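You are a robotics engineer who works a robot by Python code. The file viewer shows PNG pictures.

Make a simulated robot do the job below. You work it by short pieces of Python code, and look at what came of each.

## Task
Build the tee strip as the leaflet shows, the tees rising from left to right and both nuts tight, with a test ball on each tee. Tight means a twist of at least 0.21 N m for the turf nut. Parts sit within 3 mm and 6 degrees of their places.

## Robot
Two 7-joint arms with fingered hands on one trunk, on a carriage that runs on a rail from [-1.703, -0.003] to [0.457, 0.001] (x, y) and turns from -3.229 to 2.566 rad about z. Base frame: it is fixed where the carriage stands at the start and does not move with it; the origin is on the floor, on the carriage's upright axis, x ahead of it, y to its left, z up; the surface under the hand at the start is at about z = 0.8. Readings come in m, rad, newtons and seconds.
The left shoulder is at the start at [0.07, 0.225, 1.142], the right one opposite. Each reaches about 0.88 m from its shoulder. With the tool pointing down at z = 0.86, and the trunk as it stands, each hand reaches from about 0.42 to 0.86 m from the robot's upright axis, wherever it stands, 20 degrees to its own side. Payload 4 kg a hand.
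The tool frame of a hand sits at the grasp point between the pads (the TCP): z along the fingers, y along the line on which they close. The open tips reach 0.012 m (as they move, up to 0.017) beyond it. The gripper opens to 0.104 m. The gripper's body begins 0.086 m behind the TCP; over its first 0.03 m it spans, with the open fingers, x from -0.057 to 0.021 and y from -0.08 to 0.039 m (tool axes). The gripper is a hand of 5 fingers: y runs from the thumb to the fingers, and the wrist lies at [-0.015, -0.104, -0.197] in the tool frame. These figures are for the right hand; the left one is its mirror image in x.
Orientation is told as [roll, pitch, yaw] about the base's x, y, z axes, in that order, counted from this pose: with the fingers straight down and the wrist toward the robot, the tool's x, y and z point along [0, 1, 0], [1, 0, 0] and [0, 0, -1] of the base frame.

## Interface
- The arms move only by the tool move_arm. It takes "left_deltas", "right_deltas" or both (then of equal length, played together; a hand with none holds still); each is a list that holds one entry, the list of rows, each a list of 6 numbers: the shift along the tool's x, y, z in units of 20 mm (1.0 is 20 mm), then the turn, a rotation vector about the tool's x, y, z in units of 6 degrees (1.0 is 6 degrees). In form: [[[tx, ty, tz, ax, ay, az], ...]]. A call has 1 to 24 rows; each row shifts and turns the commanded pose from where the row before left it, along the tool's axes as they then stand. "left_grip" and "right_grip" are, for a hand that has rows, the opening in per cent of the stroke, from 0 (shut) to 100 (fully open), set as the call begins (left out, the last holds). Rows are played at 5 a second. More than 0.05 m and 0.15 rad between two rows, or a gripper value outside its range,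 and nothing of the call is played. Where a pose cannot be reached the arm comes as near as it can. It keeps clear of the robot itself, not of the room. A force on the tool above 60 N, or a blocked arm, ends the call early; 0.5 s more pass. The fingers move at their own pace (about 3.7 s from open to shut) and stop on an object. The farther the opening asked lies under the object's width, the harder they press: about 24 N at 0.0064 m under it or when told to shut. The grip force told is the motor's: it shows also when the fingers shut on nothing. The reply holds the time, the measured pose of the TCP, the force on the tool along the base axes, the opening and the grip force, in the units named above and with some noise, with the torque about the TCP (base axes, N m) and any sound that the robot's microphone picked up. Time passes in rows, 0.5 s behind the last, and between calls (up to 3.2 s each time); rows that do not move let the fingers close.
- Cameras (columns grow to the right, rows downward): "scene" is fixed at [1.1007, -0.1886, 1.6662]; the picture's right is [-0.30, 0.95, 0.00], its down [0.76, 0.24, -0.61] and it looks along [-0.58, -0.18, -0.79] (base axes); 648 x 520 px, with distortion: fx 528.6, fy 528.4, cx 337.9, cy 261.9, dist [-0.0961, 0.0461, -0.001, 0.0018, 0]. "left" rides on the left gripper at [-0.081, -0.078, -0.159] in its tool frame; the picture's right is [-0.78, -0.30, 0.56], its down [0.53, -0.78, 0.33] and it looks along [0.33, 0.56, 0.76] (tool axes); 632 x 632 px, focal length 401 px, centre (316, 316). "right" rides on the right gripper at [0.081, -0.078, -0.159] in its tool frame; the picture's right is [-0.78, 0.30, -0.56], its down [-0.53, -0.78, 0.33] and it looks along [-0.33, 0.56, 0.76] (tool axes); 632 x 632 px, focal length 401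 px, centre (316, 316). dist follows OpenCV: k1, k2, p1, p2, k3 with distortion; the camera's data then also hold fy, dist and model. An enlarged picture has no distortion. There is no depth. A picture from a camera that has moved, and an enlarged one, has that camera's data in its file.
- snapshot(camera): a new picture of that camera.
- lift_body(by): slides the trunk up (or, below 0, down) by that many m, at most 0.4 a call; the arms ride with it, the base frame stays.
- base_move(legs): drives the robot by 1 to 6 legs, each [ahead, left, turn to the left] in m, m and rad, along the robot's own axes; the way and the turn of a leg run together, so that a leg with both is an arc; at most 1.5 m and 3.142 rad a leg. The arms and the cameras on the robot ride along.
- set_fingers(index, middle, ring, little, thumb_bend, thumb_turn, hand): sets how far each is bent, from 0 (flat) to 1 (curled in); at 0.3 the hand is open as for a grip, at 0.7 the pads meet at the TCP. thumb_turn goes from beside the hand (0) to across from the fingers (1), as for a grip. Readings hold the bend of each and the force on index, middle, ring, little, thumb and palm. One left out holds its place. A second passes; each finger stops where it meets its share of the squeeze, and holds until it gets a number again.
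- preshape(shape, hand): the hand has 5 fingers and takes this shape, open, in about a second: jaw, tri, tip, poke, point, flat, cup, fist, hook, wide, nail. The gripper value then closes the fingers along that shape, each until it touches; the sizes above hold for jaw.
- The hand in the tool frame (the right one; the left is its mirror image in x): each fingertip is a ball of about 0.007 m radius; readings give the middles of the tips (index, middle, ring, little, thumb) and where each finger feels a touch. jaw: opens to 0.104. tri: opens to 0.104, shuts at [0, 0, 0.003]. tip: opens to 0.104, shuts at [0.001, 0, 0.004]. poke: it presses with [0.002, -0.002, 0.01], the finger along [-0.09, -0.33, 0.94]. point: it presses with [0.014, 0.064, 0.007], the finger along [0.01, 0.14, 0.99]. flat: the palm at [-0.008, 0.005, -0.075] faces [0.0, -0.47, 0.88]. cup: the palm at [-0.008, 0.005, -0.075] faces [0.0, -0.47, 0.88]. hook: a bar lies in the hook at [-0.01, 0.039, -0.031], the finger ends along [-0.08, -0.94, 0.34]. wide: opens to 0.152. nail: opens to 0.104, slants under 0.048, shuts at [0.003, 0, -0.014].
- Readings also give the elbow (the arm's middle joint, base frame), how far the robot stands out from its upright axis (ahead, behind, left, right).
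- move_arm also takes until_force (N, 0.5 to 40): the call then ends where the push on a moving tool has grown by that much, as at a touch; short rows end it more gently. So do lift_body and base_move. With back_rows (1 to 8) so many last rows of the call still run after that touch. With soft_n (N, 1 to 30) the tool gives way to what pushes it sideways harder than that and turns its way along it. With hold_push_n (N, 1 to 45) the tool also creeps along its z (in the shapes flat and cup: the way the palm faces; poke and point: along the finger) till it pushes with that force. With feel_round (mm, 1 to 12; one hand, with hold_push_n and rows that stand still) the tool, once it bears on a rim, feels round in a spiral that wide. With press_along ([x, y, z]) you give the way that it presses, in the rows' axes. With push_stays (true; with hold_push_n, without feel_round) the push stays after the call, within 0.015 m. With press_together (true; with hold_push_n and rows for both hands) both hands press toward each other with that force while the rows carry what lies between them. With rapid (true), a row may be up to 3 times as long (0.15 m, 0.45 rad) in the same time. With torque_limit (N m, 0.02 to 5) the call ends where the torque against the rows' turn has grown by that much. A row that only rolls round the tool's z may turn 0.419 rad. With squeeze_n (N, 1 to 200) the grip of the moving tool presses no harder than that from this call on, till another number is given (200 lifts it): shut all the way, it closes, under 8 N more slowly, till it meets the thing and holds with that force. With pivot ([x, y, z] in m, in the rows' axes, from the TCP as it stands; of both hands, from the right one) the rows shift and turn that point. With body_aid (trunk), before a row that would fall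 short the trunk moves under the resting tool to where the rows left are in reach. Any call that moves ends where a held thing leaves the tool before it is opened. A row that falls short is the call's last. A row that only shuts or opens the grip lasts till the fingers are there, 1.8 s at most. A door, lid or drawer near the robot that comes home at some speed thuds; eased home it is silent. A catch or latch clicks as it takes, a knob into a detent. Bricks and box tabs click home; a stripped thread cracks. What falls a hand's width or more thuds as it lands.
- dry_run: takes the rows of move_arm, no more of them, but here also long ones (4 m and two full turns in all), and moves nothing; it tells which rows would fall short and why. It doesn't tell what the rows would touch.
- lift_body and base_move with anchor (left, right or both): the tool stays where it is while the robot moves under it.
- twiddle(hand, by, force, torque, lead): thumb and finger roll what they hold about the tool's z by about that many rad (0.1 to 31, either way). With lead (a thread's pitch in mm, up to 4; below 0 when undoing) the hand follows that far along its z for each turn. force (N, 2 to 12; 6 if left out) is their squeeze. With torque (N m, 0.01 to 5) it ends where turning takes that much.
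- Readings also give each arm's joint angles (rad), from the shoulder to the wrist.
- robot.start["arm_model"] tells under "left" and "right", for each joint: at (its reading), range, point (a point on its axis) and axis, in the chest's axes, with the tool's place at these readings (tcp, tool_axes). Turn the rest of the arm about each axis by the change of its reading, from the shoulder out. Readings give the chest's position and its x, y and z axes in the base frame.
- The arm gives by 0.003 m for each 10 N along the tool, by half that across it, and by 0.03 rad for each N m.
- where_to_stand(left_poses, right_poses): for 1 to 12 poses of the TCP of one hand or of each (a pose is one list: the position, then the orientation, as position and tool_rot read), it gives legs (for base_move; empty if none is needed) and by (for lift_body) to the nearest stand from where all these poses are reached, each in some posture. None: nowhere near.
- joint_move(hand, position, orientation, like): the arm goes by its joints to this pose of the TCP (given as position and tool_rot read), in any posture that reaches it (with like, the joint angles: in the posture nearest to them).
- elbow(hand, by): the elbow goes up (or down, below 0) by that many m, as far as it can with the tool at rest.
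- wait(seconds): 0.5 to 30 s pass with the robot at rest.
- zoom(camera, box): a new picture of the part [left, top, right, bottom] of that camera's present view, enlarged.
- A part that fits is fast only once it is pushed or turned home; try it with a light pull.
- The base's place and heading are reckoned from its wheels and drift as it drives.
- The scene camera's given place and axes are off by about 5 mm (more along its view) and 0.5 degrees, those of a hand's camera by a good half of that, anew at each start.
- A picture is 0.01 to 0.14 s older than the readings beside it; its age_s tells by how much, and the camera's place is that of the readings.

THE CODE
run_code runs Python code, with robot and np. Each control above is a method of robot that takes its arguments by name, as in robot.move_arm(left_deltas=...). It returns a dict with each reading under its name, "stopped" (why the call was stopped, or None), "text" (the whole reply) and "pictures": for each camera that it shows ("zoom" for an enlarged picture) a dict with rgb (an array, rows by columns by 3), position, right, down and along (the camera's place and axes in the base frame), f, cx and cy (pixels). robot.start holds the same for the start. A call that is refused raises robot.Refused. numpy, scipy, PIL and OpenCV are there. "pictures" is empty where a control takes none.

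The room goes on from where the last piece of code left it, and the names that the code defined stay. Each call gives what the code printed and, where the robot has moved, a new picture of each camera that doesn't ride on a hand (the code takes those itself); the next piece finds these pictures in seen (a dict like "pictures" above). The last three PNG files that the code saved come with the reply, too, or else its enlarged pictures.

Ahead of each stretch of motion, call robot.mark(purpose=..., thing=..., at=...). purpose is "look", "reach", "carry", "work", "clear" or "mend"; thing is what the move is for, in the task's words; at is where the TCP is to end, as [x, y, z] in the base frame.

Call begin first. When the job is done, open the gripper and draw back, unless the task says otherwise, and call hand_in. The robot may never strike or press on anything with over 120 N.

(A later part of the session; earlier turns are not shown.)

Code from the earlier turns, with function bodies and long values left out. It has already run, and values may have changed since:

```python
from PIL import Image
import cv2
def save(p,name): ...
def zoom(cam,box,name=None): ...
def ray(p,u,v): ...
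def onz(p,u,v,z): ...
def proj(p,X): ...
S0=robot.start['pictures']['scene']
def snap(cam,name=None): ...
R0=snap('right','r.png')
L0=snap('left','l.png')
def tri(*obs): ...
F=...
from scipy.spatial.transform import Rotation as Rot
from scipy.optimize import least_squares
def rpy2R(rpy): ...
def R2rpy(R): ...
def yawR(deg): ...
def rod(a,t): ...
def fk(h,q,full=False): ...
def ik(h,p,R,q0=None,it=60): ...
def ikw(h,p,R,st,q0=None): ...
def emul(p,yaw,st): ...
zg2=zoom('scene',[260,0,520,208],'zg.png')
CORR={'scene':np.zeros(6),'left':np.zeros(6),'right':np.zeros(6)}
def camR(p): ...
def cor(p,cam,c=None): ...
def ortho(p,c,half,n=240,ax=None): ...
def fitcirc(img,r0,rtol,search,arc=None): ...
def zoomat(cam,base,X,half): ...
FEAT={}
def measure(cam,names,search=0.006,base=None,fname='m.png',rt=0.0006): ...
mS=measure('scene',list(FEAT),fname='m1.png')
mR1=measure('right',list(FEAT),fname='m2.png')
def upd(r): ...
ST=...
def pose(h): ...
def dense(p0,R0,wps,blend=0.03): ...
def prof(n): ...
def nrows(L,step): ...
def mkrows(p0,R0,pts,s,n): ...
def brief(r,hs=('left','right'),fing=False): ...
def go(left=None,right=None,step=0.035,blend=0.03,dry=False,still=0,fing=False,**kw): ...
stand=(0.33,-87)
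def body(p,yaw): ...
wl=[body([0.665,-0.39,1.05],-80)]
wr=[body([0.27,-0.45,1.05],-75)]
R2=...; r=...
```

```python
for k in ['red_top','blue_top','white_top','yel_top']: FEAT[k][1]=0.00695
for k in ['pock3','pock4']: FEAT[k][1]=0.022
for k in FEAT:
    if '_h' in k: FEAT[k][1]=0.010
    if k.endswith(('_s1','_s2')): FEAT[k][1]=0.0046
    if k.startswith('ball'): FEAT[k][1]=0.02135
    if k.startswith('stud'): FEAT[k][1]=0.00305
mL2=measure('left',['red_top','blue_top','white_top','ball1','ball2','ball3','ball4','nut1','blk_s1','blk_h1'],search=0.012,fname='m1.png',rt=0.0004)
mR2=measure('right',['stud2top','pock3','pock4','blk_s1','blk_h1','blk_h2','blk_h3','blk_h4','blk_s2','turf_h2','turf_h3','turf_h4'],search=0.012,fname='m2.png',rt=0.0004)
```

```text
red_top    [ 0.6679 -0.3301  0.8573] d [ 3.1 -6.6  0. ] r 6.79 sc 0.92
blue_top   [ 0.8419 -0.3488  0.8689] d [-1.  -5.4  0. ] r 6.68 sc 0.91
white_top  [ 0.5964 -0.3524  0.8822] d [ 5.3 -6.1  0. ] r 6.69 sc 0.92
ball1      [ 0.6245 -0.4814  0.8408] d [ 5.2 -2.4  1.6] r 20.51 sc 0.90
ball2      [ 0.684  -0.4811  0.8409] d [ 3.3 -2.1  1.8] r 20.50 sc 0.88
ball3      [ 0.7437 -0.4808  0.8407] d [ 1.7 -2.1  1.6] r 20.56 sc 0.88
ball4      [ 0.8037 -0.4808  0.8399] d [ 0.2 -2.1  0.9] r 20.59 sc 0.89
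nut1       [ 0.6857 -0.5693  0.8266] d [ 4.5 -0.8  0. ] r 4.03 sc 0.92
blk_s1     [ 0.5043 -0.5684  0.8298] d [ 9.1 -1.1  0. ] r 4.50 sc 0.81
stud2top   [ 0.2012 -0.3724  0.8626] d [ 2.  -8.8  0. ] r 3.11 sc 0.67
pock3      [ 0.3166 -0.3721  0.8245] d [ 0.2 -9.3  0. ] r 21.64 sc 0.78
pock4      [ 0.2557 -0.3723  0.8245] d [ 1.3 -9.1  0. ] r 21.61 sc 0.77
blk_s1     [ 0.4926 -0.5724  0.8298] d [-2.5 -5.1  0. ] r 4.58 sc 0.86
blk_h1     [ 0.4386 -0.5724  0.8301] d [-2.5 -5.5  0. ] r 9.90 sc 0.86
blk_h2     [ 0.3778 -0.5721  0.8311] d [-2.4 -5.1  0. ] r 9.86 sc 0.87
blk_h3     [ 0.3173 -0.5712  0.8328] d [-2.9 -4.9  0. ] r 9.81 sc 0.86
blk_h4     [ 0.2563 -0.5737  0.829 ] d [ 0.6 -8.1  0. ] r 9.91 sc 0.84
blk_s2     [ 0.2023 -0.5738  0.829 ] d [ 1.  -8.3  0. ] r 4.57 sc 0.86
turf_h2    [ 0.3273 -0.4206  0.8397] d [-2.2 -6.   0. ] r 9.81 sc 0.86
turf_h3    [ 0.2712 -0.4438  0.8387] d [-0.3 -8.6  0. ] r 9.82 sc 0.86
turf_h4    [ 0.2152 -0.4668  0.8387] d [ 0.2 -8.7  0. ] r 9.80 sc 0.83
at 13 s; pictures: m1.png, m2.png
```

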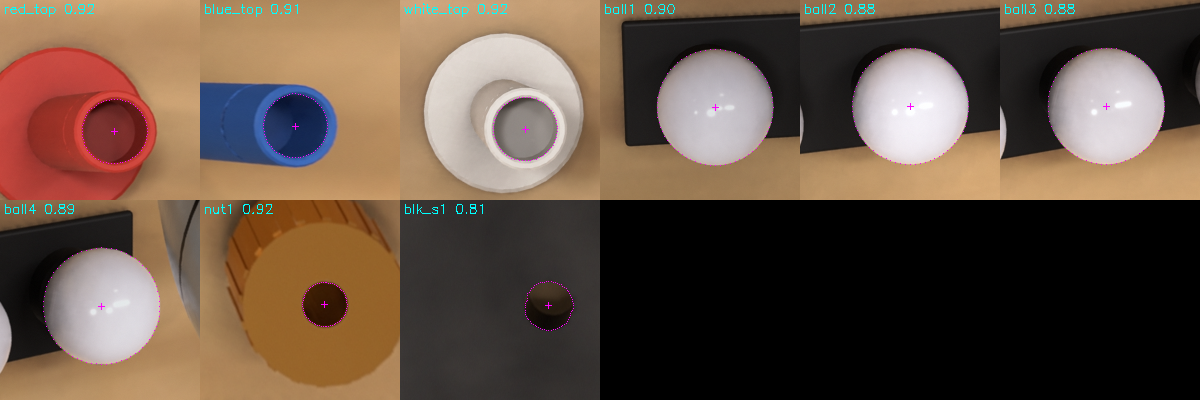

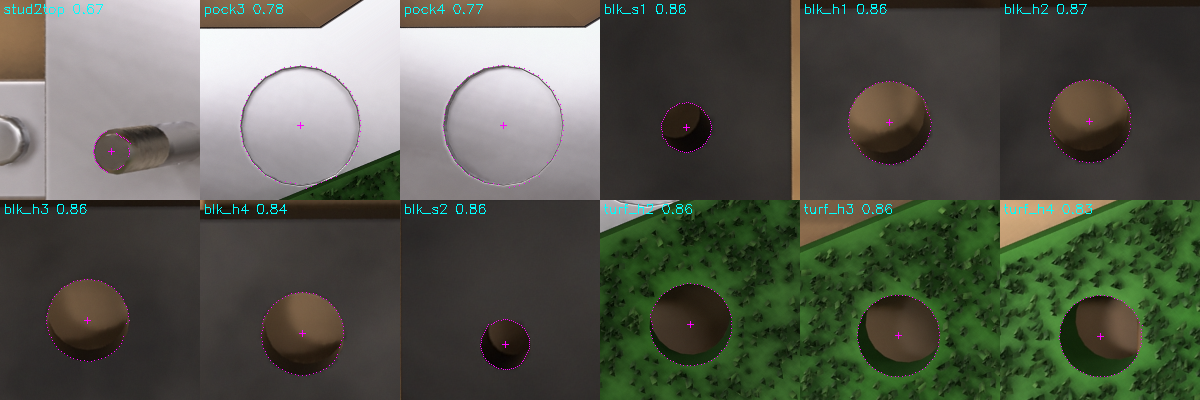

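```python
from scipy.sparse import lil_matrix
VIEWS=[]
def addview(m,pre=False,drop=(),sig=1.0):
    m={k:v for k,v in m.items() if k not in drop}
    if not m: return
    o=next(iter(m.values()));cam=o['cam'];pos=cor(o['pose'],cam)['position']
    for k,v in m.items():
        if 'r' in v and 'ang' not in v:
            v['ang']=v['r']/(np.linalg.norm(v['Y']-pos) if FEAT[k][2]=='s' else pos[2]-v['Y'][2])
    VIEWS.append(dict(cam=cam,pos=np.array(o['pose']['position']),M=camR(o['pose']),pre=pre,m=m,sig=sig))
addview(mS,pre=True);addview(mR1,pre=True,drop=['turf_h1','turf_h2','turf_h3']);addview(mL2);addview(mR2)
m0={}
for k in ['stud1top','white_top','red_top','yel_top','blue_top','ball1','ball2','ball3','ball4','nut1','nut2','blk_s1','blk_h1','blk_h2','blk_h3','turf_h1','turf_h2','turfh1']:
    p,u,v=F[k][1];m0['turf_s1' if k=='turfh1' else k]=dict(cam='right',pose=p,xy=np.array([(u+.3-p['cx'])/p['f'],(v+.3-p['cy'])/p['f']]))
addview(m0,pre=True,sig=3)
def cls(k):
    for c in('ball','pock','nut','stud','blk_h','blk_s','turf_h','turf_s'):
        if k.startswith(c): return c
    return 'tee' if '_top' in k else k
ZG=[['ball1','ball2','ball3','ball4'],['nut1','nut2'],['stud1top','stud2top'],['pock1','pock2','pock3','pock4'],['blk_s1','blk_s2','blk_h1','blk_h2','blk_h3','blk_h4'],['turf_s1','turf_s2','turf_h1','turf_h2','turf_h3','turf_h4']]
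ZFIX={}
def BA(show=True,apply=True):
    names=sorted({k for v in VIEWS for k in v['m']});ix={k:i for i,k in enumerate(names)}
    cl=sorted({cls(k) for k in names});cams=['scene','left','right'];nv=len(VIEWS);N=len(names)
    X0=np.array([FEAT[k][0] for k in names]);r0=np.array([[FEAT[k][1] for k in names if cls(k)==c][0] for c in cl])
    pre=[]
    for v in VIEWS:
        ks=list(v['m']);pre.append((np.array([ix[k] for k in ks]),np.array([v['m'][k]['xy'] for k in ks]),np.array([v['m'][k].get('ang',0) for k in ks]),np.array([FEAT[k][2]=='s' for k in ks]),np.array([cl.index(cls(k)) for k in ks])))
    def unpack(x): return x[:18].reshape(3,6),x[18:21],x[21:21+6*nv].reshape(nv,6),x[21+6*nv:21+6*nv+3*N].reshape(N,3),x[21+6*nv+3*N:]
    def f(x,det=False):
        C,T,V,X,rr=unpack(x);out=[];D=[]
        for v,vv,(ii,xy,ang,sph,ci) in zip(VIEWS,V,pre):
            c=C[cams.index(v['cam'])];M=v['M'];pos=v['pos']+M@c[:3];M=M@Rot.from_rotvec(c[3:]).as_matrix()
            if v['cam']!='scene': pos=pos+vv[:3];M=Rot.from_rotvec(vv[3:]).as_matrix()@M
            if v['pre'] or v['cam']=='scene':
                Rz=rod([0,0,1],T[2]);pv=np.array([.333,0,0]);pos=Rz@(pos-pv)+pv+[T[0],T[1],0];M=Rz@M
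            d=X[ii]-pos;cc=d@M;dist=np.linalg.norm(d,axis=1)
            e=(cc[:,:2]/cc[:,2:]-xy)*cc[:,2:];s=(0.00008+0.00008*dist)*v['sig']
            er=np.where(ang>0,ang*np.where(sph,dist,-d[:,2])-rr[ci],0)
            out+=[(e/s[:,None]).ravel(),er/0.00008];D.append((e,er))
        out+=[C[0]/([.005,.005,.008]+[.009]*3),C[1]/([.003]*3+[.005]*3),C[2]/([.003]*3+[.005]*3),T/[.006,.003,.015],(V/([.0004]*3+[.001]*3)).ravel(),((X-X0)/0.03).ravel(),(rr-r0)/np.array([0.00008 if c=='ball' else 0.0003 for c in cl])]
        for g in ZG:
            g=[ix[k] for k in g if k in ix]
            if len(g)>1: out.append((X[g,2]-X[g,2].mean())/0.0001)
        for k,(z,s) in ZFIX.items(): out.append([(X[ix[k],2]-z)/s])
        return D if det else np.concatenate(out)
    x0=np.r_[np.concatenate([CORR['_'+c] if '_'+c in CORR else np.zeros(6) for c in cams]),CORR.get('_T',np.zeros(3)),np.zeros(6*nv),X0.ravel(),r0]
    s=least_squares(f,x0,x_scale=1e-3,max_nfev=15)
    s=least_squares(f,s.x,x_scale=1e-3,loss='soft_l1',f_scale=2.5,max_nfev=15)
    C,T,V,X,rr=unpack(s.x);sd=unpack(np.sqrt(np.diag(np.linalg.inv(s.jac.T@s.jac))))
    print('cost',round(s.cost,1),'n',len(s.fun),'T',T*1e3);print('C',np.round(C*1e3,1),'\nsd',np.round(sd[0]*1e3,1));print(dict(zip(cl,np.round(rr*1e3,2))))
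    for v,vv,(e,er) in list(zip(VIEWS,V,f(s.x,True)))[-8:]:
        n=np.linalg.norm(e,axis=1);print(v['cam'],np.round(vv*1e3,1),'rms %.2f'%(np.sqrt((n**2).mean())*1e3),'worst',list(v['m'])[n.argmax()],round(n.max()*1e3,2))
    if show:
        for k in names:
            if show is True or any(k.startswith(a) for a in show): print('%-10s'%k,X[ix[k]],np.round(sd[3][ix[k]]*1e3,1))
    if apply:
        for i,c in enumerate(cams): CORR['_'+c]=C[i];CORR[c]=C[i].copy()
        CORR['_T']=T
        M0=camR(S0);pos=S0['position']+M0@C[0,:3];M=M0@Rot.from_rotvec(C[0,3:]).as_matrix();Rz=rod([0,0,1],T[2]);pv=np.array([.333,0,0]);pos=Rz@(pos-pv)+pv+[T[0],T[1],0];M=Rz@M
        CORR['scene']=np.r_[M0.T@(pos-S0['position']),Rot.from_matrix(M0.T@M).as_rotvec()]
        for k in names: FEAT[k][0]=X[ix[k]].copy()
        for v,vv in zip(VIEWS,V): v['vv']=vv
BA()
```

```text
cost 26.6 n 403 T [-0.2065 -1.5192  1.5451]
C [[-0.7  1.4 -4.2 -3.1 -4.4  0.4]
 [-0.  -0.5 -7.9  0.5  3.3  0.5]
 [-2.2  1.1  0.7 -2.3 -1.5 -1.2]] 
sd [[2.7 2.2 2.7 0.9 2.2 2.8]
 [1.8 1.9 2.1 2.4 2.  2.6]
 [2.  1.7 2.  2.1 1.8 2.4]]
{'ball': np.float64(21.42), 'blk_h': np.float64(10.09), 'blk_s': np.float64(4.66), 'nut': np.float64(4.19), 'pock': np.float64(22.0), 'stud': np.float64(3.08), 'tee': np.float64(6.96), 'turf_h': np.float64(10.0), 'turf_s': np.float64(4.64)}
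scene [ 0.  0.  0.  0. -0. -0.] rms 0.11 worst turf_h4 0.33
right [-0.   0.2 -0.3  0.4  1.1  0.4] rms 0.04 worst turf_s1 0.09
left [-0.   0.   0.1  0.   0.1 -0.1] rms 0.02 worst red_top 0.03
right [ 0.   0.   0.1 -0.3 -0.1  0. ] rms 0.04 worst turf_h4 0.08
right [-0.  -0.2  0.2 -0.5 -0.6 -0.4] rms 0.20 worst blue_top 0.43
ball1      [ 0.6221 -0.4839  0.8306] [1.8 1.9 2.3]
ball2      [ 0.6841 -0.4836  0.8306] [1.8 1.9 2.3]
ball3      [ 0.7462 -0.4834  0.8307] [1.8 2.  2.3]
ball4      [ 0.8082 -0.4831  0.8306] [1.9 2.1 2.3]
blk_h1     [ 0.4414 -0.5746  0.8194] [1.8 1.8 2.3]
blk_h2     [ 0.3794 -0.5749  0.8194] [1.8 1.9 2.3]
blk_h3     [ 0.3175 -0.5751  0.8194] [1.8 1.9 2.3]
blk_h4     [ 0.2554 -0.5754  0.8194] [1.8 2.  2.3]
blk_s1     [ 0.4964 -0.5744  0.8194] [1.8 1.8 2.3]
blk_s2     [ 0.2004 -0.5756  0.8194] [1.8 2.  2.3]
blue_top   [ 0.8475 -0.3458  0.8617] [2.  2.2 2.3]
nut1       [ 0.6852 -0.5745  0.8174] [1.8 2.  2.4]
nut2       [ 0.8022 -0.5999  0.8174] [2.  2.1 2.4]
pock3      [ 0.3168 -0.37    0.8161] [1.7 1.8 2.3]
pock4      [ 0.2549 -0.3702  0.8161] [1.8 1.9 2.3]
red_top    [ 0.6673 -0.3262  0.8494] [1.8 1.9 2.3]
stud1top   [ 0.4955 -0.3694  0.8551] [1.7 1.8 2.3]
stud2top   [ 0.1996 -0.3705  0.8552] [1.8 1.9 2.3]
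turf_h1    [ 0.3846 -0.3961  0.8292] [1.7 1.8 2.3]
turf_h2    [ 0.3277 -0.4197  0.8292] [1.7 1.8 2.3]
turf_h3    [ 0.2705 -0.4433  0.8292] [1.7 1.9 2.3]
turf_h4    [ 0.2135 -0.4668  0.8291] [1.8 1.9 2.3]
turf_s1    [ 0.4355 -0.3752  0.8293] [1.7 1.8 2.3]
turf_s2    [ 0.1637 -0.4876  0.8292] [1.9 2.  2.3]
white_top  [ 0.593  -0.3492  0.8745] [1.8 1.8 2.3]
yel_top    [ 0.7491 -0.41    0.8875] [1.8 2.  2.3]
at 13 s; pictures: none, as the robot has not moved
```

```python
def overlay(cam,h,fname,half=0.07,ctr=(0,0,-0.03),extra=()):
    p,R=pose(h);base=snap(cam);z=zoomat(cam,base,p+R@np.array(ctr),half);pc=cor(z,cam);im=cv2.resize(z['rgb'],None,fx=1.5,fy=1.5,interpolation=cv2.INTER_CUBIC)
    for t in ST[h+'_fingertips']:
        X=p+R@np.array(t);u,v=proj(pc,X)[0]*1.5;rr=1.5*z['f']*0.007/((X-pc['position'])@pc['along'])
        cv2.circle(im,(int(u),int(v)),int(rr),(0,255,0),1)
    for t in extra:
        u,v=proj(pc,p+R@np.array(t))[0]*1.5;cv2.drawMarker(im,(int(u),int(v)),(255,255,0),0,7)
    Image.fromarray(im).save(fname);return z
ex=[(0,0,-0.01*i) for i in range(9)]
overlay('scene','right','o1.png',extra=ex);overlay('right','right','o2.png',0.055,(0,0,-0.01),ex);overlay('left','left','o3.png',0.05,(0,0,-0.01),ex);
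```

```text
at 13 s; pictures: o1.png, o2.png, o3.png
```

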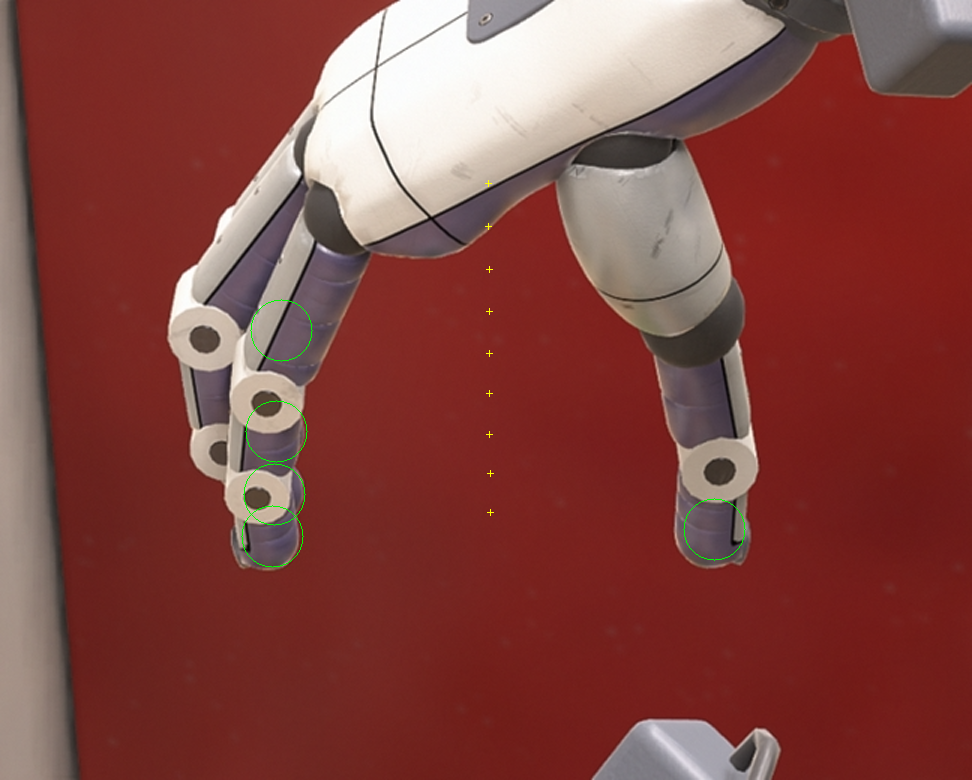

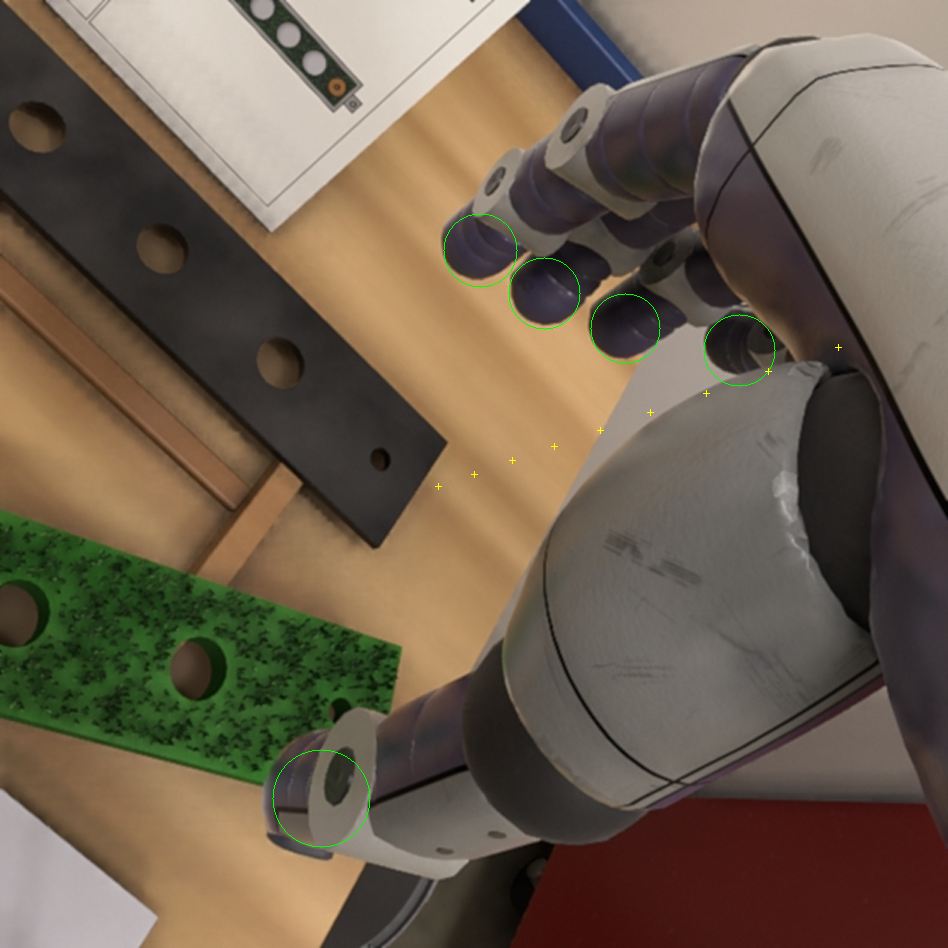

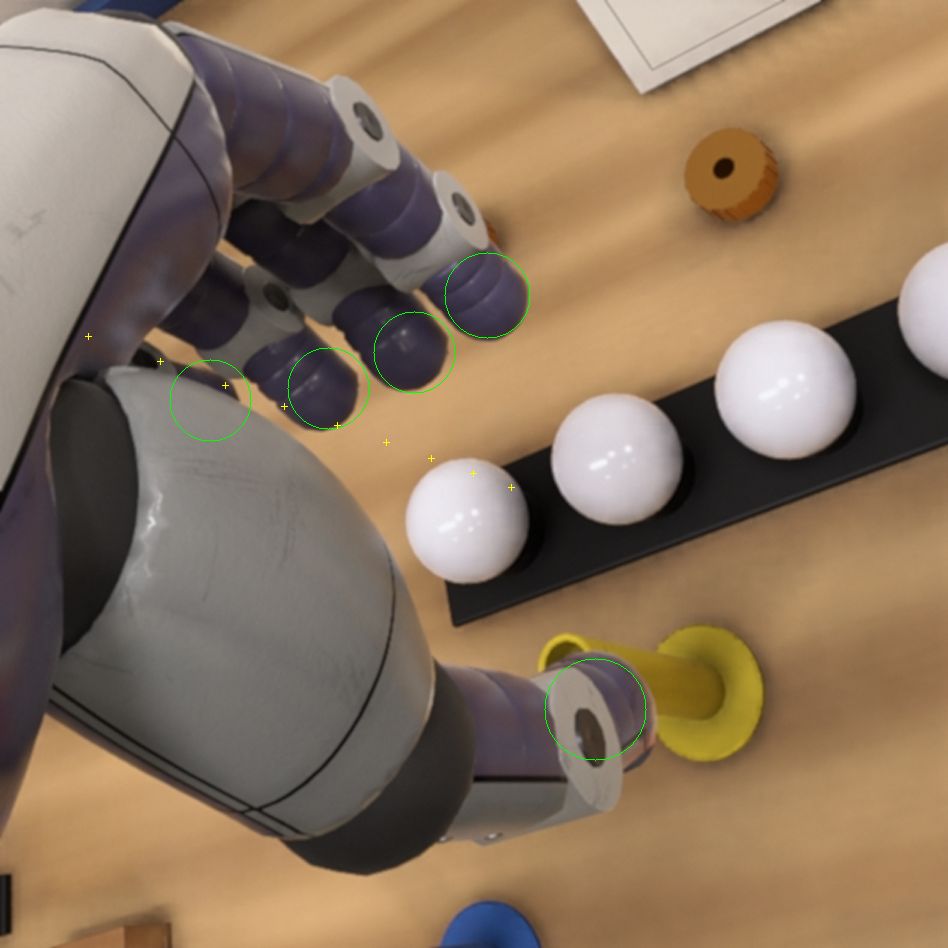

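```python
X=lambda k:np.array(FEAT[k][0],float)
# cabinet's rear corner from two bearings
o1,d1=ray(cor(zg2,'scene'),88,250);o2,d2=ray(cor(R2,'right'),440,497)
t=np.linalg.solve(np.array([d1[:2],-d2[:2]]).T,o2[:2]-o1[:2]);print('cabinet corner',o1[:2]+t[0]*d1[:2])
tc=np.mean([X('turf_'+k) for k in('s1','s2','h1','h2','h3','h4')],0);td=X('turf_s1')-X('turf_s2');tyaw=np.degrees(np.arctan2(td[1],td[0]))-90
Rt=yawR(tyaw);pt=tc+Rt@[0.003,0,0];print(tc,tyaw)
wr=[([pt[0],pt[1],0.875],Rt)]
y=X('yel_top');wl=[([y[0]-0.003,y[1],0.935],yawR(-90))]
d=go(wl,wr,dry=True)
if 'every row is in reach' in d['text']:
    robot.mark(purpose='reach',thing='turf strip',at=[float(pt[0]),float(pt[1]),0.828])
    r=go(wl,wr,left_grip=38,right_grip=70,fing=True)
    R3=snap('right','r.png');L3=snap('left','l.png')
```

```text
cabinet corner [-0.434  -0.8492]
[ 0.2993 -0.4314  0.8292] -67.52752523928902
7 rows: every row is in reach
left fingertips at the last pose, as now bent (base frame): [[0.74, -0.443, 0.931], [0.757, -0.443, 0.931], [0.773, -0.444, 0.935], [0.788, -0.446, 0.947], [0.746, -0.376, 0.932]]
right fingertips at the last pose, as now bent (base frame): [[0.326, -0.473, 0.871], [0.311, -0.48, 0.871], [0.296, -0.487, 0.875], [0.281, -0.493, 0.89], [0.283, -0.385, 0.872]]
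t 15.2 stopped None
left [0.7458, -0.4101, 0.9333] [ -0.11   0.17 -90.18] F [0.2, 0.2, -0.8] T [0.01, -0.02, 0.01] w 0.0391 g 0.1 q [0.656, 1.524, -1.333, 2.061, 0.48, -0.569, 1.127] el [0.8977, -0.0793, 1.3081]
    {'left_shape': 'jaw', 'left_bend': [0.55, 0.55, 0.55, 0.55, 0.55, 1.0], 'left_finger forces': [0.1, 0.1, 0.0, 0.0, 0.0, 0.0], 'left_fingertips': [[-0.0057, 0.0269, 0.0046], [0.0116, 0.0272, 0.0035], [0.027, 0.027, 0.0], [0.0419, 0.0286, -0.0123], [0.0005, -0.0264, 0.0028]]}
right [0.3019, -0.4313, 0.8757] [ -0.23  -0.34 -67.49] F [-0.2, 0.2, -0.1] T [0.0, -0.02, 0.0] w 0.0746 g 0.1 q [0.415, 0.543, -1.124, 1.979, 0.12, -1.206, 0.867] el [-0.0448, -0.2109, 1.0619]
    {'right_shape': 'jaw', 'right_bend': [0.42, 0.42, 0.42, 0.42, 0.41, 0.99], 'right_finger forces': [0.1, 0.0, 0.1, 0.0, 0.1, 0.1], 'right_fingertips': [[0.0056, 0.0437, 0.0035], [-0.011, 0.0428, 0.0043], [-0.0265, 0.0436, 0.0005], [-0.0425, 0.0465, -0.0138], [-0.0005, -0.0441, 0.0032]]}
    {"left joints allow a turn about the tool's z of": [0.175, -2.269], "right joints allow a turn about the tool's z of": [1.396, -4.014]}
at 15 s; pictures: scene, r.png, l.png
```

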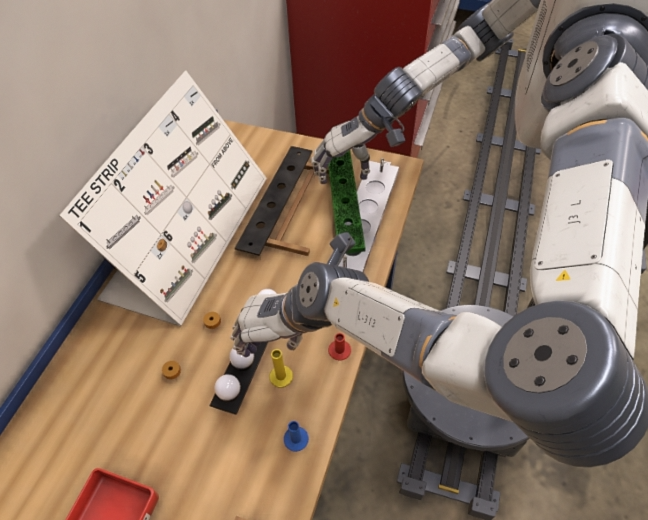

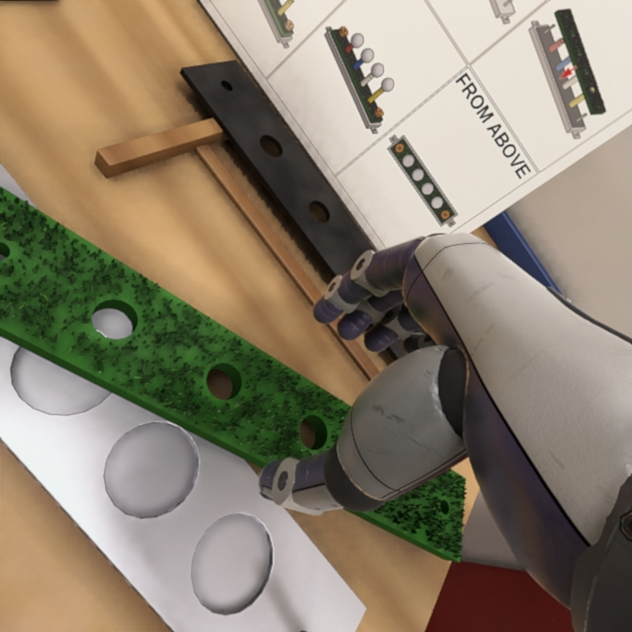

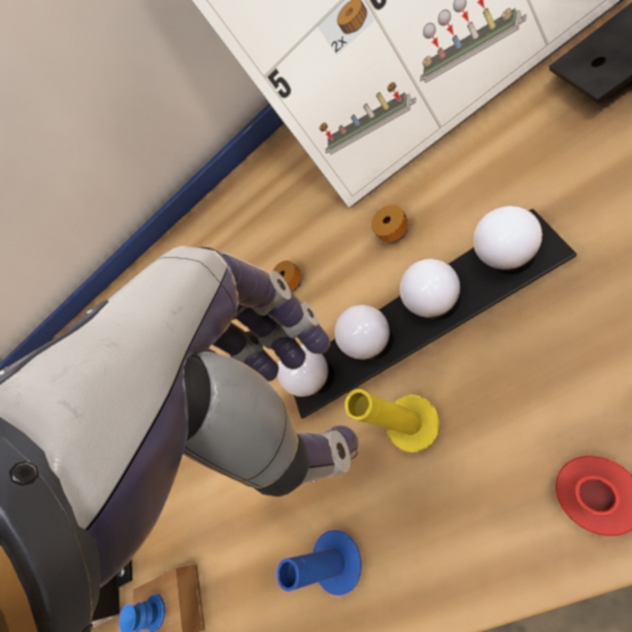

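```python
mL3=measure('left',['red_top','blue_top','yel_top','ball1','ball2','ball3','nut1','blk_s1'],search=0.004,fname='m1.png',rt=0.0002)
mR3=measure('right',['pock3','pock4','blk_s1','blk_h1','blk_h2','turf_h1','turf_h2','turf_h3','turf_s2'],search=0.004,fname='m2.png',rt=0.0002)
def mount(h,p):
    t,R=pose(h);return R.T@(p['position']-t),R.T@camR(p)
print(mount('left',L3),mount('right',R3))
for h,p in(('left',L0),('right',R0)):
    t=np.array(robot.start[h+'_position']);R=rpy2R(robot.start[h+'_tool_rot']);print(R.T@(p['position']-t),R.T@camR(p))
print(L3['position'],[v['pose']['position'] for v in mL3.values()][:2])
```

```text
red_top    [ 0.6689 -0.3253  0.8494] d [1.6 0.9 0. ] r 6.96 sc 0.93
blue_top   [ 0.8501 -0.3452  0.8617] d [2.6 0.6 0. ] r 6.98 sc 0.90
yel_top    [ 0.7511 -0.4098  0.8875] d [2.  0.2 0. ] r 7.01 sc 0.91
ball1      [ 0.6233 -0.4836  0.8303] d [ 1.2  0.3 -0.4] r 21.49 sc 0.90
ball2      [ 0.6857 -0.4833  0.8305] d [ 1.5  0.4 -0.1] r 21.48 sc 0.91
ball3      [ 0.7478 -0.4829  0.8309] d [1.6 0.5 0.2] r 21.48 sc 0.91
nut1       [ 0.6866 -0.5742  0.8174] d [1.4 0.4 0. ] r 4.19 sc 0.92
blk_s1     [ 0.4975 -0.5737  0.8194] d [1.1 0.8 0. ] r 4.67 sc 0.88
pock3      [ 0.3167 -0.3686  0.8161] d [-0.   1.4  0. ] r 21.85 sc 0.83
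pock4      [ 0.2548 -0.3687  0.8161] d [-0.   1.6  0. ] r 21.79 sc 0.74
blk_s1     [ 0.4964 -0.5742  0.8194] d [0.  0.3 0. ] r 4.70 sc 0.78
blk_h1     [ 0.4412 -0.5741  0.8194] d [-0.2  0.5  0. ] r 10.10 sc 0.84
blk_h2     [ 0.379  -0.5741  0.8194] d [-0.4  0.8  0. ] r 10.11 sc 0.83
turf_h1    [ 0.3849 -0.3949  0.8292] d [0.3 1.2 0. ] r 10.08 sc 0.81
turf_h2    [ 0.3275 -0.4183  0.8292] d [-0.2  1.5  0. ] r 10.03 sc 0.86
turf_h3    [ 0.2704 -0.4414  0.8292] d [-0.2  1.8  0. ] r 9.98 sc 0.84
turf_s2    [ 0.1635 -0.4849  0.8292] d [-0.2  2.7  0. ] r 4.59 sc 0.77
(array([-0.0795, -0.0794, -0.161 ]), array([[-0.7756,  0.5352,  0.3346],
       [-0.2975, -0.7776,  0.5539],
       [ 0.5566,  0.3301,  0.7624]])) (array([ 0.0804, -0.0783, -0.1578]), array([[-0.7765, -0.5335, -0.3353],
       [ 0.2943, -0.7776,  0.5556],
       [-0.5571,  0.3328,  0.7608]]))
[-0.0813 -0.0788 -0.1602] [[-0.7762  0.5341  0.3352]
 [-0.2964 -0.7782  0.5537]
 [ 0.5565  0.3304  0.7623]]
[ 0.0802 -0.0769 -0.1578] [[-0.7768 -0.5337 -0.3343]
 [ 0.2967 -0.7784  0.5532]
 [-0.5554  0.3306  0.763 ]]
[ 0.6669 -0.3309  1.0947] [array([ 0.6669, -0.3309,  1.0947]), array([ 0.6669, -0.3309,  1.0947])]
at 15 s; pictures: m1.png, m2.png
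```

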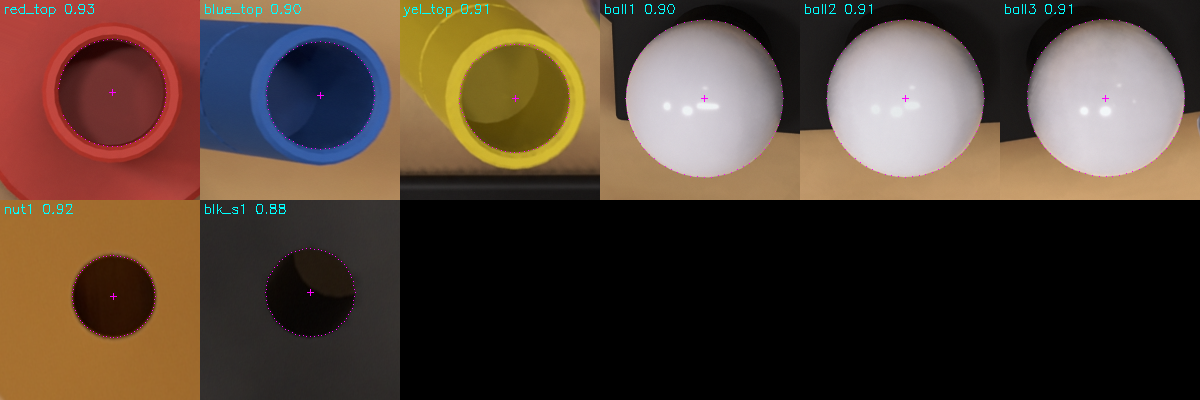

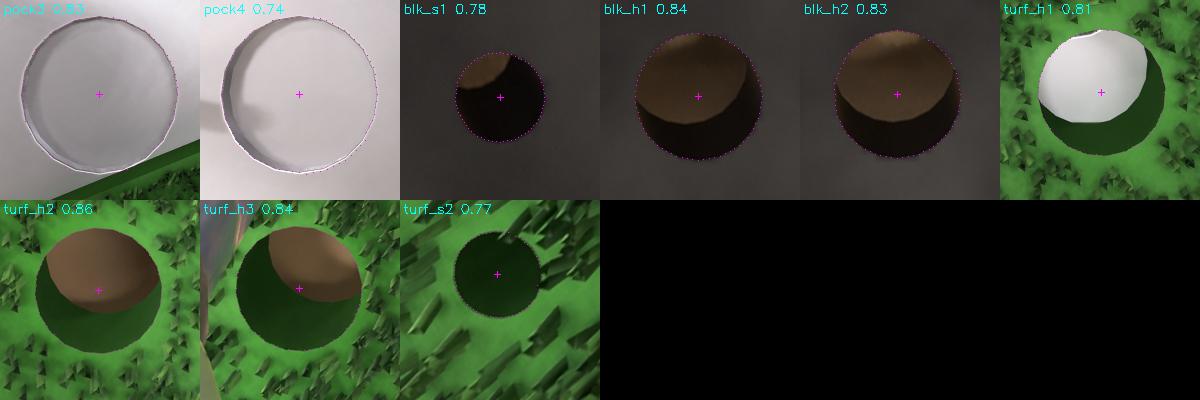

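```python
import inspect,types
def patch(fn,old,new):
    def rec(co): return co.replace(co_consts=tuple(rec(c) if isinstance(c,types.CodeType) else (new if type(c)==type(old) and c==old else c) for c in co.co_consts))
    fn.__code__=rec(fn.__code__)
patch(BA,.0004,.0008)
addview(mL3);addview(mR3,drop=['turf_s2']);BA()
for nm,p,c in(('o1.png',R3,X('turf_h2')),('o2.png',R3,X('blk_s1'))):
    z=zoomat('right',p,c,0.05);ang=tyaw if nm=='o1.png' else -90;Rr=yawR(ang)
    im,res,ax=ortho(cor(z,'right'),c,0.05,800,(Rr[:,0],-Rr[:,1]))
    for i in range(-40,41,10): cv2.line(im,(395,400+i*8),(405,400+i*8),(255,255,0),1);cv2.line(im,(400+i*8,395),(400+i*8,405),(255,255,0),1)
    Image.fromarray(im).save(nm);print(cor(z,'right')['position']-c)
```

```text
cost 36.6 n 463 T [-0.9421 -1.5576  0.0918]
C [[-0.6  3.6 -3.7 -2.4 -5.7  0.3]
 [ 1.  -0.9 -6.   2.7  2.8 -0.9]
 [-1.8  0.2  2.5 -2.7 -1.6 -2.7]] 
sd [[2.6 2.1 2.7 0.9 2.1 2.7]
 [1.8 1.9 2.1 2.1 1.8 2.5]
 [1.9 1.7 2.1 1.9 1.7 2.4]]
{'ball': np.float64(21.41), 'blk_h': np.float64(10.09), 'blk_s': np.float64(4.66), 'nut': np.float64(4.19), 'pock': np.float64(21.95), 'stud': np.float64(3.08), 'tee': np.float64(6.95), 'turf_h': np.float64(10.01), 'turf_s': np.float64(4.64)}
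scene [-0.  0. -0.  0.  0. -0.] rms 0.11 worst turf_h4 0.34
right [-0.1  0.4 -0.6  0.1  0.8  0.4] rms 0.04 worst turf_s1 0.09
left [ 0.4  0.6  0.7  0.8 -0.4 -0.6] rms 0.03 worst red_top 0.06
right [ 0.1  0.7  0.2 -0.6 -1.  -1. ] rms 0.06 worst turf_h3 0.14
right [-0.  -0.5  0.2 -0.2 -0.5 -0.4] rms 0.22 worst turf_h1 0.42
left [-0.7 -0.3 -0.4 -0.8  0.7  0.5] rms 0.03 worst yel_top 0.04
right [ 0.2 -0.8 -0.   0.5  0.9  1. ] rms 0.06 worst turf_h3 0.12
ball1      [ 0.6221 -0.4851  0.8298] [1.7 1.8 2.3]
ball2      [ 0.6841 -0.4849  0.8298] [1.7 1.8 2.3]
ball3      [ 0.7461 -0.4846  0.8298] [1.8 1.9 2.3]
ball4      [ 0.8081 -0.4844  0.8297] [1.8 2.  2.3]
blk_h1     [ 0.4414 -0.5757  0.8188] [1.7 1.8 2.3]
blk_h2     [ 0.3794 -0.576   0.8188] [1.7 1.8 2.3]
blk_h3     [ 0.3175 -0.5762  0.8188] [1.7 1.9 2.3]
blk_h4     [ 0.2554 -0.5764  0.8188] [1.7 1.9 2.3]
blk_s1     [ 0.4964 -0.5755  0.8187] [1.7 1.8 2.3]
blk_s2     [ 0.2004 -0.5766  0.8188] [1.8 2.  2.3]
blue_top   [ 0.8475 -0.3472  0.8606] [1.9 2.  2.3]
nut1       [ 0.6851 -0.5758  0.8166] [1.8 1.9 2.3]
nut2       [ 0.8021 -0.6012  0.8166] [1.9 2.  2.3]
pock3      [ 0.3168 -0.3712  0.8151] [1.7 1.8 2.3]
pock4      [ 0.2548 -0.3713  0.8151] [1.7 1.9 2.3]
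red_top    [ 0.6673 -0.3274  0.8483] [1.7 1.8 2.2]
stud1top   [ 0.4956 -0.3706  0.8542] [1.7 1.7 2.2]
stud2top   [ 0.1995 -0.3715  0.8542] [1.8 1.9 2.2]
turf_h1    [ 0.3849 -0.3972  0.8284] [1.7 1.8 2.3]
turf_h2    [ 0.3277 -0.4208  0.8283] [1.7 1.8 2.3]
turf_h3    [ 0.2705 -0.4443  0.8283] [1.7 1.9 2.3]
turf_h4    [ 0.2134 -0.4679  0.8283] [1.7 1.9 2.3]
turf_s1    [ 0.4356 -0.3763  0.8284] [1.7 1.7 2.3]
turf_s2    [ 0.1636 -0.4886  0.8283] [1.8 2.  2.3]
white_top  [ 0.5931 -0.3504  0.8735] [1.7 1.8 2.2]
yel_top    [ 0.7491 -0.4112  0.8866] [1.8 1.9 2.2]
[0.0194 0.0933 0.2014]
[-0.1493  0.248   0.211 ]
at 15 s; pictures: o1.png, o2.png
```

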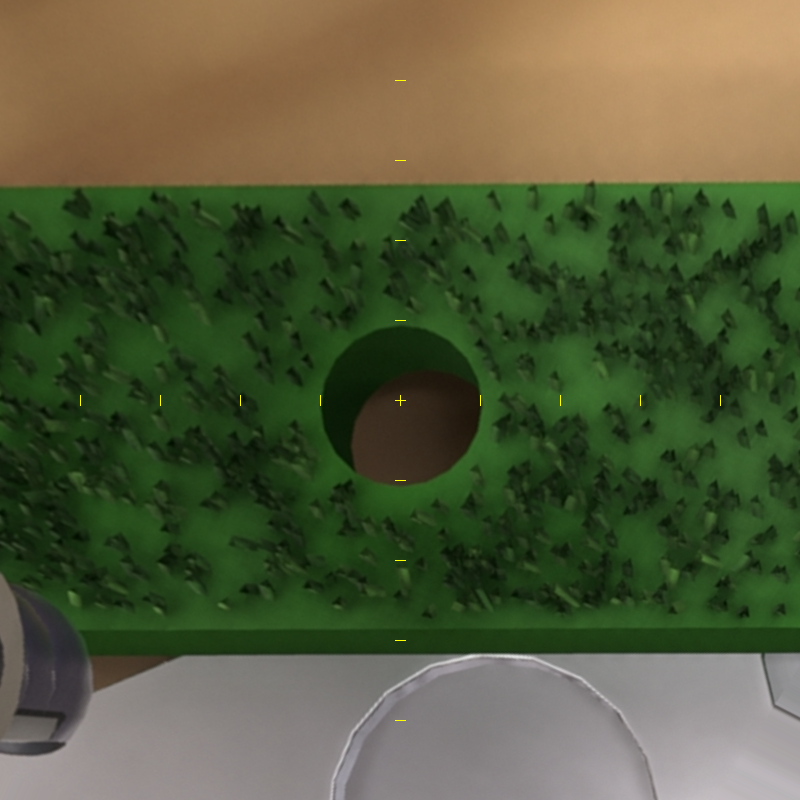

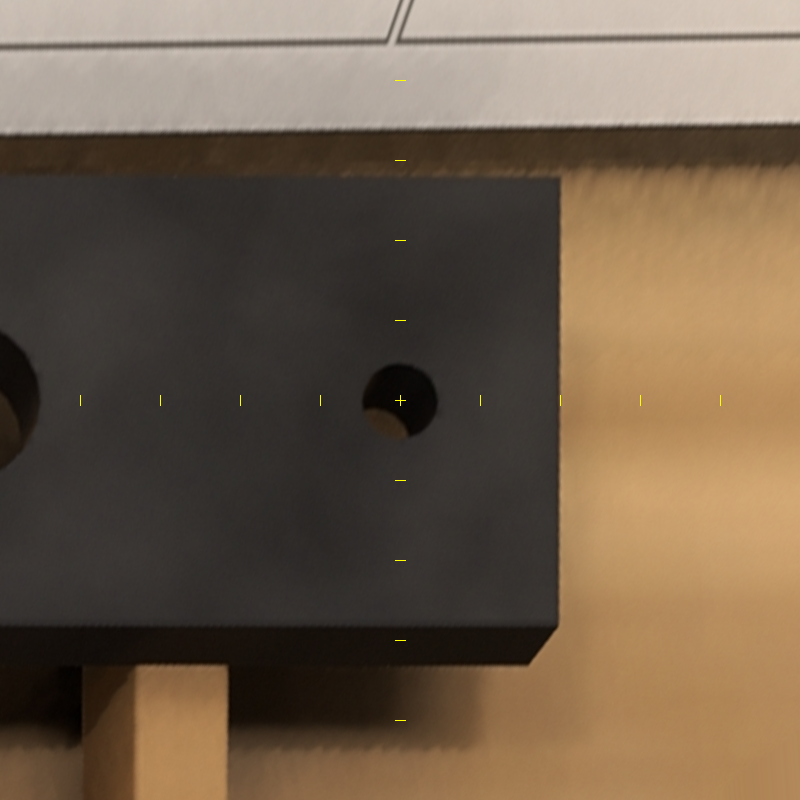

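```python
tc=np.mean([X('turf_'+k) for k in('s1','s2','h1','h2','h3','h4')],0);pt=tc+Rt@[0.003,0,0]+[0,0.0006,0]
r=go(right=[([pt[0],pt[1],0.8265],Rt)],step=0.012,until_force=2.5,fing=True)
R4=snap('right','r.png');overlay('scene','right','o1.png',0.06,(0,0,-0.01));
```

```text
t 18.1 stopped stopped in row 6 (right hand): the force on the tool changed by as much as was asked; the commanded pose now lies on the row's line, as far along as the tool got
right [0.3022, -0.4305, 0.8288] [  0.29   0.29 -67.44] F [0.5, -0.1, 0.3] T [0.01, -0.02, 0.03] w 0.0747 g 0.0 q [0.365, 0.52, -1.138, 1.852, 0.072, -1.082, 0.876] el [-0.039, -0.1967, 1.0494]
    {'right_shape': 'jaw', 'right_bend': [0.42, 0.42, 0.42, 0.42, 0.41, 0.99], 'right_finger forces': [0.1, 0.0, 0.0, 0.0, 0.3, 0.0], 'right_fingertips': [[0.0056, 0.0437, 0.0035], [-0.011, 0.0428, 0.0043], [-0.0265, 0.0436, 0.0005], [-0.0425, 0.0465, -0.0138], [-0.0005, -0.0441, 0.0032]], 'right_touch': [None, None, None, None, [0.0046, -0.0499, 0.0108]]}
    {"right joints allow a turn about the tool's z of": [1.571, -4.014], 'stopped in row 6 (right hand)': "the force on the tool changed by as much as was asked; the commanded pose now lies on the row's line, as far along as the tool got"}
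at 18 s; pictures: scene, r.png, o1.png
```

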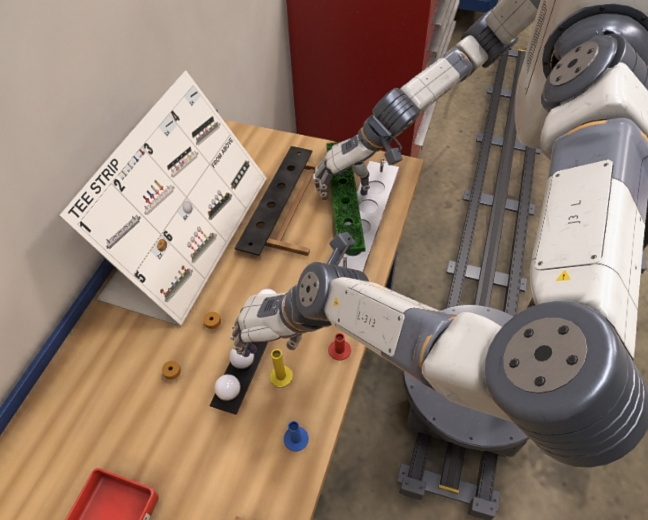

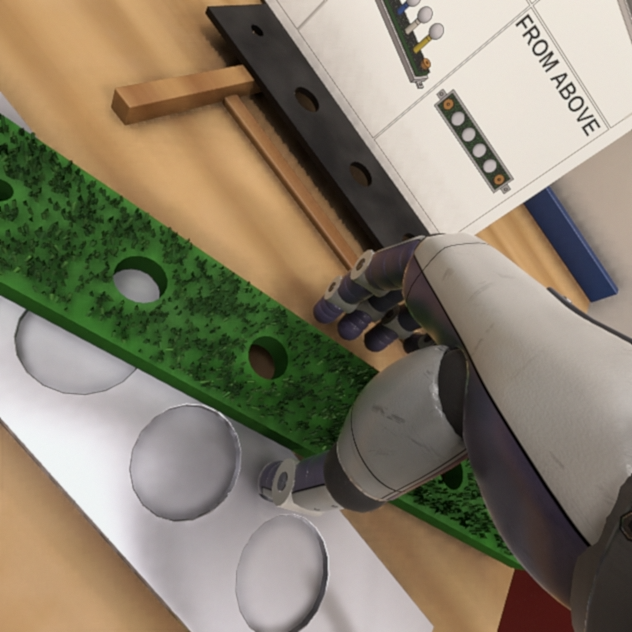

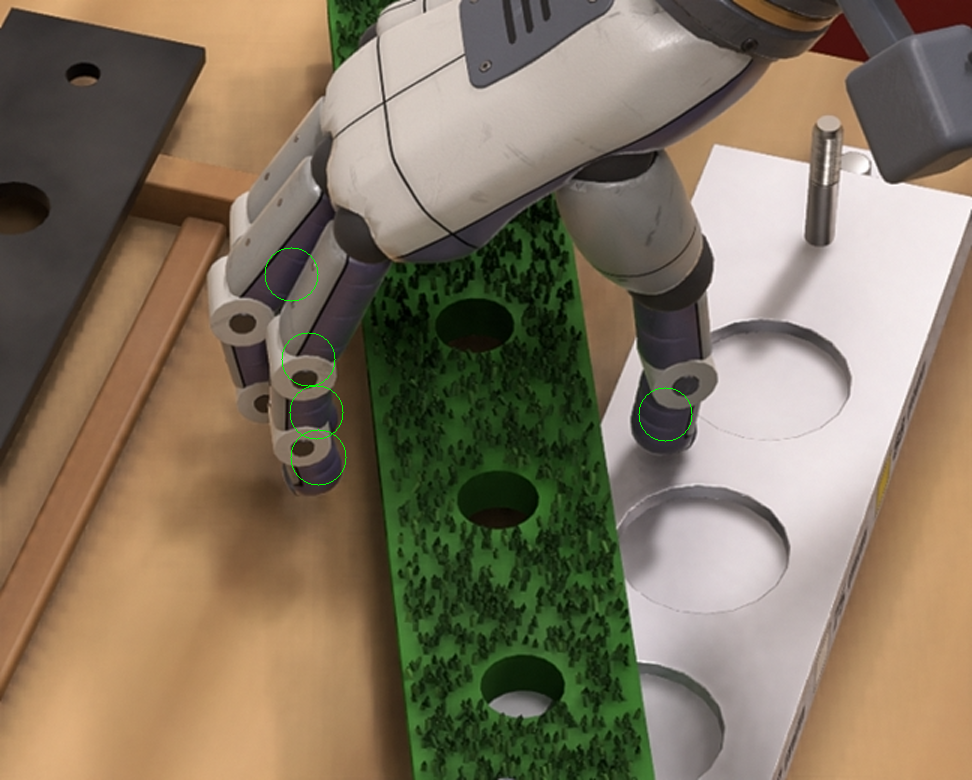

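```python
ZFIX['pock3']=(0.8168,0.0007)
mR4=measure('right',['pock3','pock4','blk_s1','blk_h1','blk_h2','turf_h1','turf_h2'],search=0.004,fname='m2.png',rt=0.0002);addview(mR4);BA(show=['turf','pock','yel'])
def grip(h,g,n=1,first=None,**kw):
    rows=[[0.]*6 for _ in range(n)]
    if first is not None: rows[0][:3]=[float(v) for v in pose(h)[1].T@np.array(first)/0.02]
    r=upd(robot.move_arm(**{h+'_deltas':[rows],h+'_grip':g},**kw));brief(r,[h],True);return r
r=grip('right',0,4,first=[0,0,0.0005],squeeze_n=16)
R5=snap('right','r.png');overlay('scene','right','o1.png',0.06,(0,0,-0.01));
m=measure('scene',['turf_s1','turf_h1','turf_h2','turf_h3'],search=0.008,fname='m2.png',rt=0.0002)
```

```text
pock3      [ 0.3167 -0.3713  0.8151] d [-0.  -0.1  0. ] r 21.99 sc 0.82
pock4      [ 0.255  -0.3711  0.8151] d [0.2 0.2 0. ] r 21.77 sc 0.62
blk_s1     [ 0.4953 -0.5737  0.8187] d [-1.1  1.8  0. ] r 4.63 sc 0.84
blk_h1     [ 0.4407 -0.574   0.8188] d [-0.7  1.8  0. ] r 9.96 sc 0.81
blk_h2     [ 0.3791 -0.5742  0.8188] d [-0.3  1.7  0. ] r 9.98 sc 0.75
turf_h1    [ 0.3847 -0.3969  0.8284] d [-0.2  0.3  0. ] r 10.01 sc 0.85
turf_h2    [ 0.3277 -0.4202  0.8283] d [-0.   0.6  0. ] r 9.96 sc 0.86
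cost 44.3 n 491 T [-1.0098 -1.6363  0.2509]
C [[-0.9  2.5 -5.3 -2.6 -5.3 -0.2]
 [ 0.3 -1.3 -7.2  2.3  2.7 -0.9]
 [-0.9 -0.2  1.2 -2.5 -1.6 -2.7]] 
sd [[2.6 1.6 2.3 0.8 2.1 2.6]
 [1.6 1.7 1.4 2.1 1.8 2.4]
 [1.6 1.5 1.4 1.9 1.6 2.3]]
{'ball': np.float64(21.42), 'blk_h': np.float64(10.09), 'blk_s': np.float64(4.66), 'nut': np.float64(4.19), 'pock': np.float64(21.96), 'stud': np.float64(3.08), 'tee': np.float64(6.95), 'turf_h': np.float64(10.02), 'turf_s': np.float64(4.64)}
scene [ 0. -0. -0. -0.  0.  0.] rms 0.12 worst turf_h4 0.34
right [-0.1  0.3 -0.6  0.1  0.9  0.4] rms 0.04 worst turf_s1 0.09
left [ 0.4  0.5  0.7  0.8 -0.4 -0.6] rms 0.04 worst red_top 0.06
right [ 0.1  0.6  0.  -0.5 -0.8 -0.8] rms 0.06 worst turf_h3 0.13
right [-0.  -0.5  0.1 -0.2 -0.5 -0.4] rms 0.23 worst turf_h1 0.47
left [-0.6 -0.3 -0.4 -0.8  0.7  0.5] rms 0.03 worst ball1 0.04
right [ 0.2 -1.  -0.2  1.   1.2  1.2] rms 0.06 worst turf_h3 0.12
right [ 0.   0.2  0.6 -0.8 -0.3 -0.3] rms 0.08 worst pock3 0.18
pock3      [ 0.3167 -0.3712  0.8166] [1.6 1.8 0.7]
pock4      [ 0.2547 -0.3713  0.8165] [1.7 1.8 0.7]
turf_h1    [ 0.385  -0.3972  0.8298] [1.6 1.7 0.7]
turf_h2    [ 0.3276 -0.4208  0.8297] [1.6 1.8 0.7]
turf_h3    [ 0.2705 -0.4443  0.8296] [1.7 1.8 0.7]
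turf_h4    [ 0.2134 -0.4679  0.8296] [1.7 1.9 0.7]
turf_s1    [ 0.4356 -0.3763  0.8298] [1.6 1.7 0.7]
turf_s2    [ 0.1636 -0.4887  0.8297] [1.8 2.  0.7]
yel_top    [ 0.7492 -0.4112  0.8879] [1.7 1.9 0.8]
t 20.2 stopped None
right [0.3025, -0.4297, 0.8279] [  0.29   0.29 -67.44] F [0.3, -0.2, -0.1] T [-0.03, -0.01, 0.0] w 0.048 g 15.7 q [0.365, 0.52, -1.136, 1.855, 0.072, -1.082, 0.876] el [-0.039, -0.1967, 1.0494]
    {'right_shape': 'jaw', 'right_bend': [0.52, 0.52, 0.53, 0.57, 0.51, 1.0], 'right_finger forces': [9.0, 4.7, 2.2, 0.0, 15.7, 0.0], 'right_fingertips': [[0.0055, 0.0303, 0.0038], [-0.011, 0.03, 0.0043], [-0.0276, 0.03, -0.0005], [-0.0425, 0.0262, -0.0125], [0.001, -0.0348, 0.004]], 'right_touch': [[0.0063, 0.026, 0.003], [-0.0108, 0.0247, 0.0044], [-0.0284, 0.0253, -0.0003], None, [0.0006, -0.0303, 0.0031]]}
    {'left_mean force': [-0.07, 0.02, 0.39], 'right_mean force': [-0.05, -0.29, -0.01], "right joints allow a turn about the tool's z of": [1.571, -4.014]}
turf_s1    [ 0.4297 -0.3795  0.8298] d [-5.9 -3.2  0. ] r 4.62 sc 0.50
turf_h1    [ 0.3859 -0.3988  0.8298] d [ 1.  -1.6  0. ] r 10.05 sc 0.79
turf_h2    [ 0.3277 -0.4203  0.8297] d [0.1 0.5 0. ] r 9.94 sc 0.83
turf_h3    [ 0.2701 -0.4415  0.8296] d [-0.4  2.8  0. ] r 9.95 sc 0.80
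at 20 s; pictures: scene, r.png, o1.png, m2.png
```

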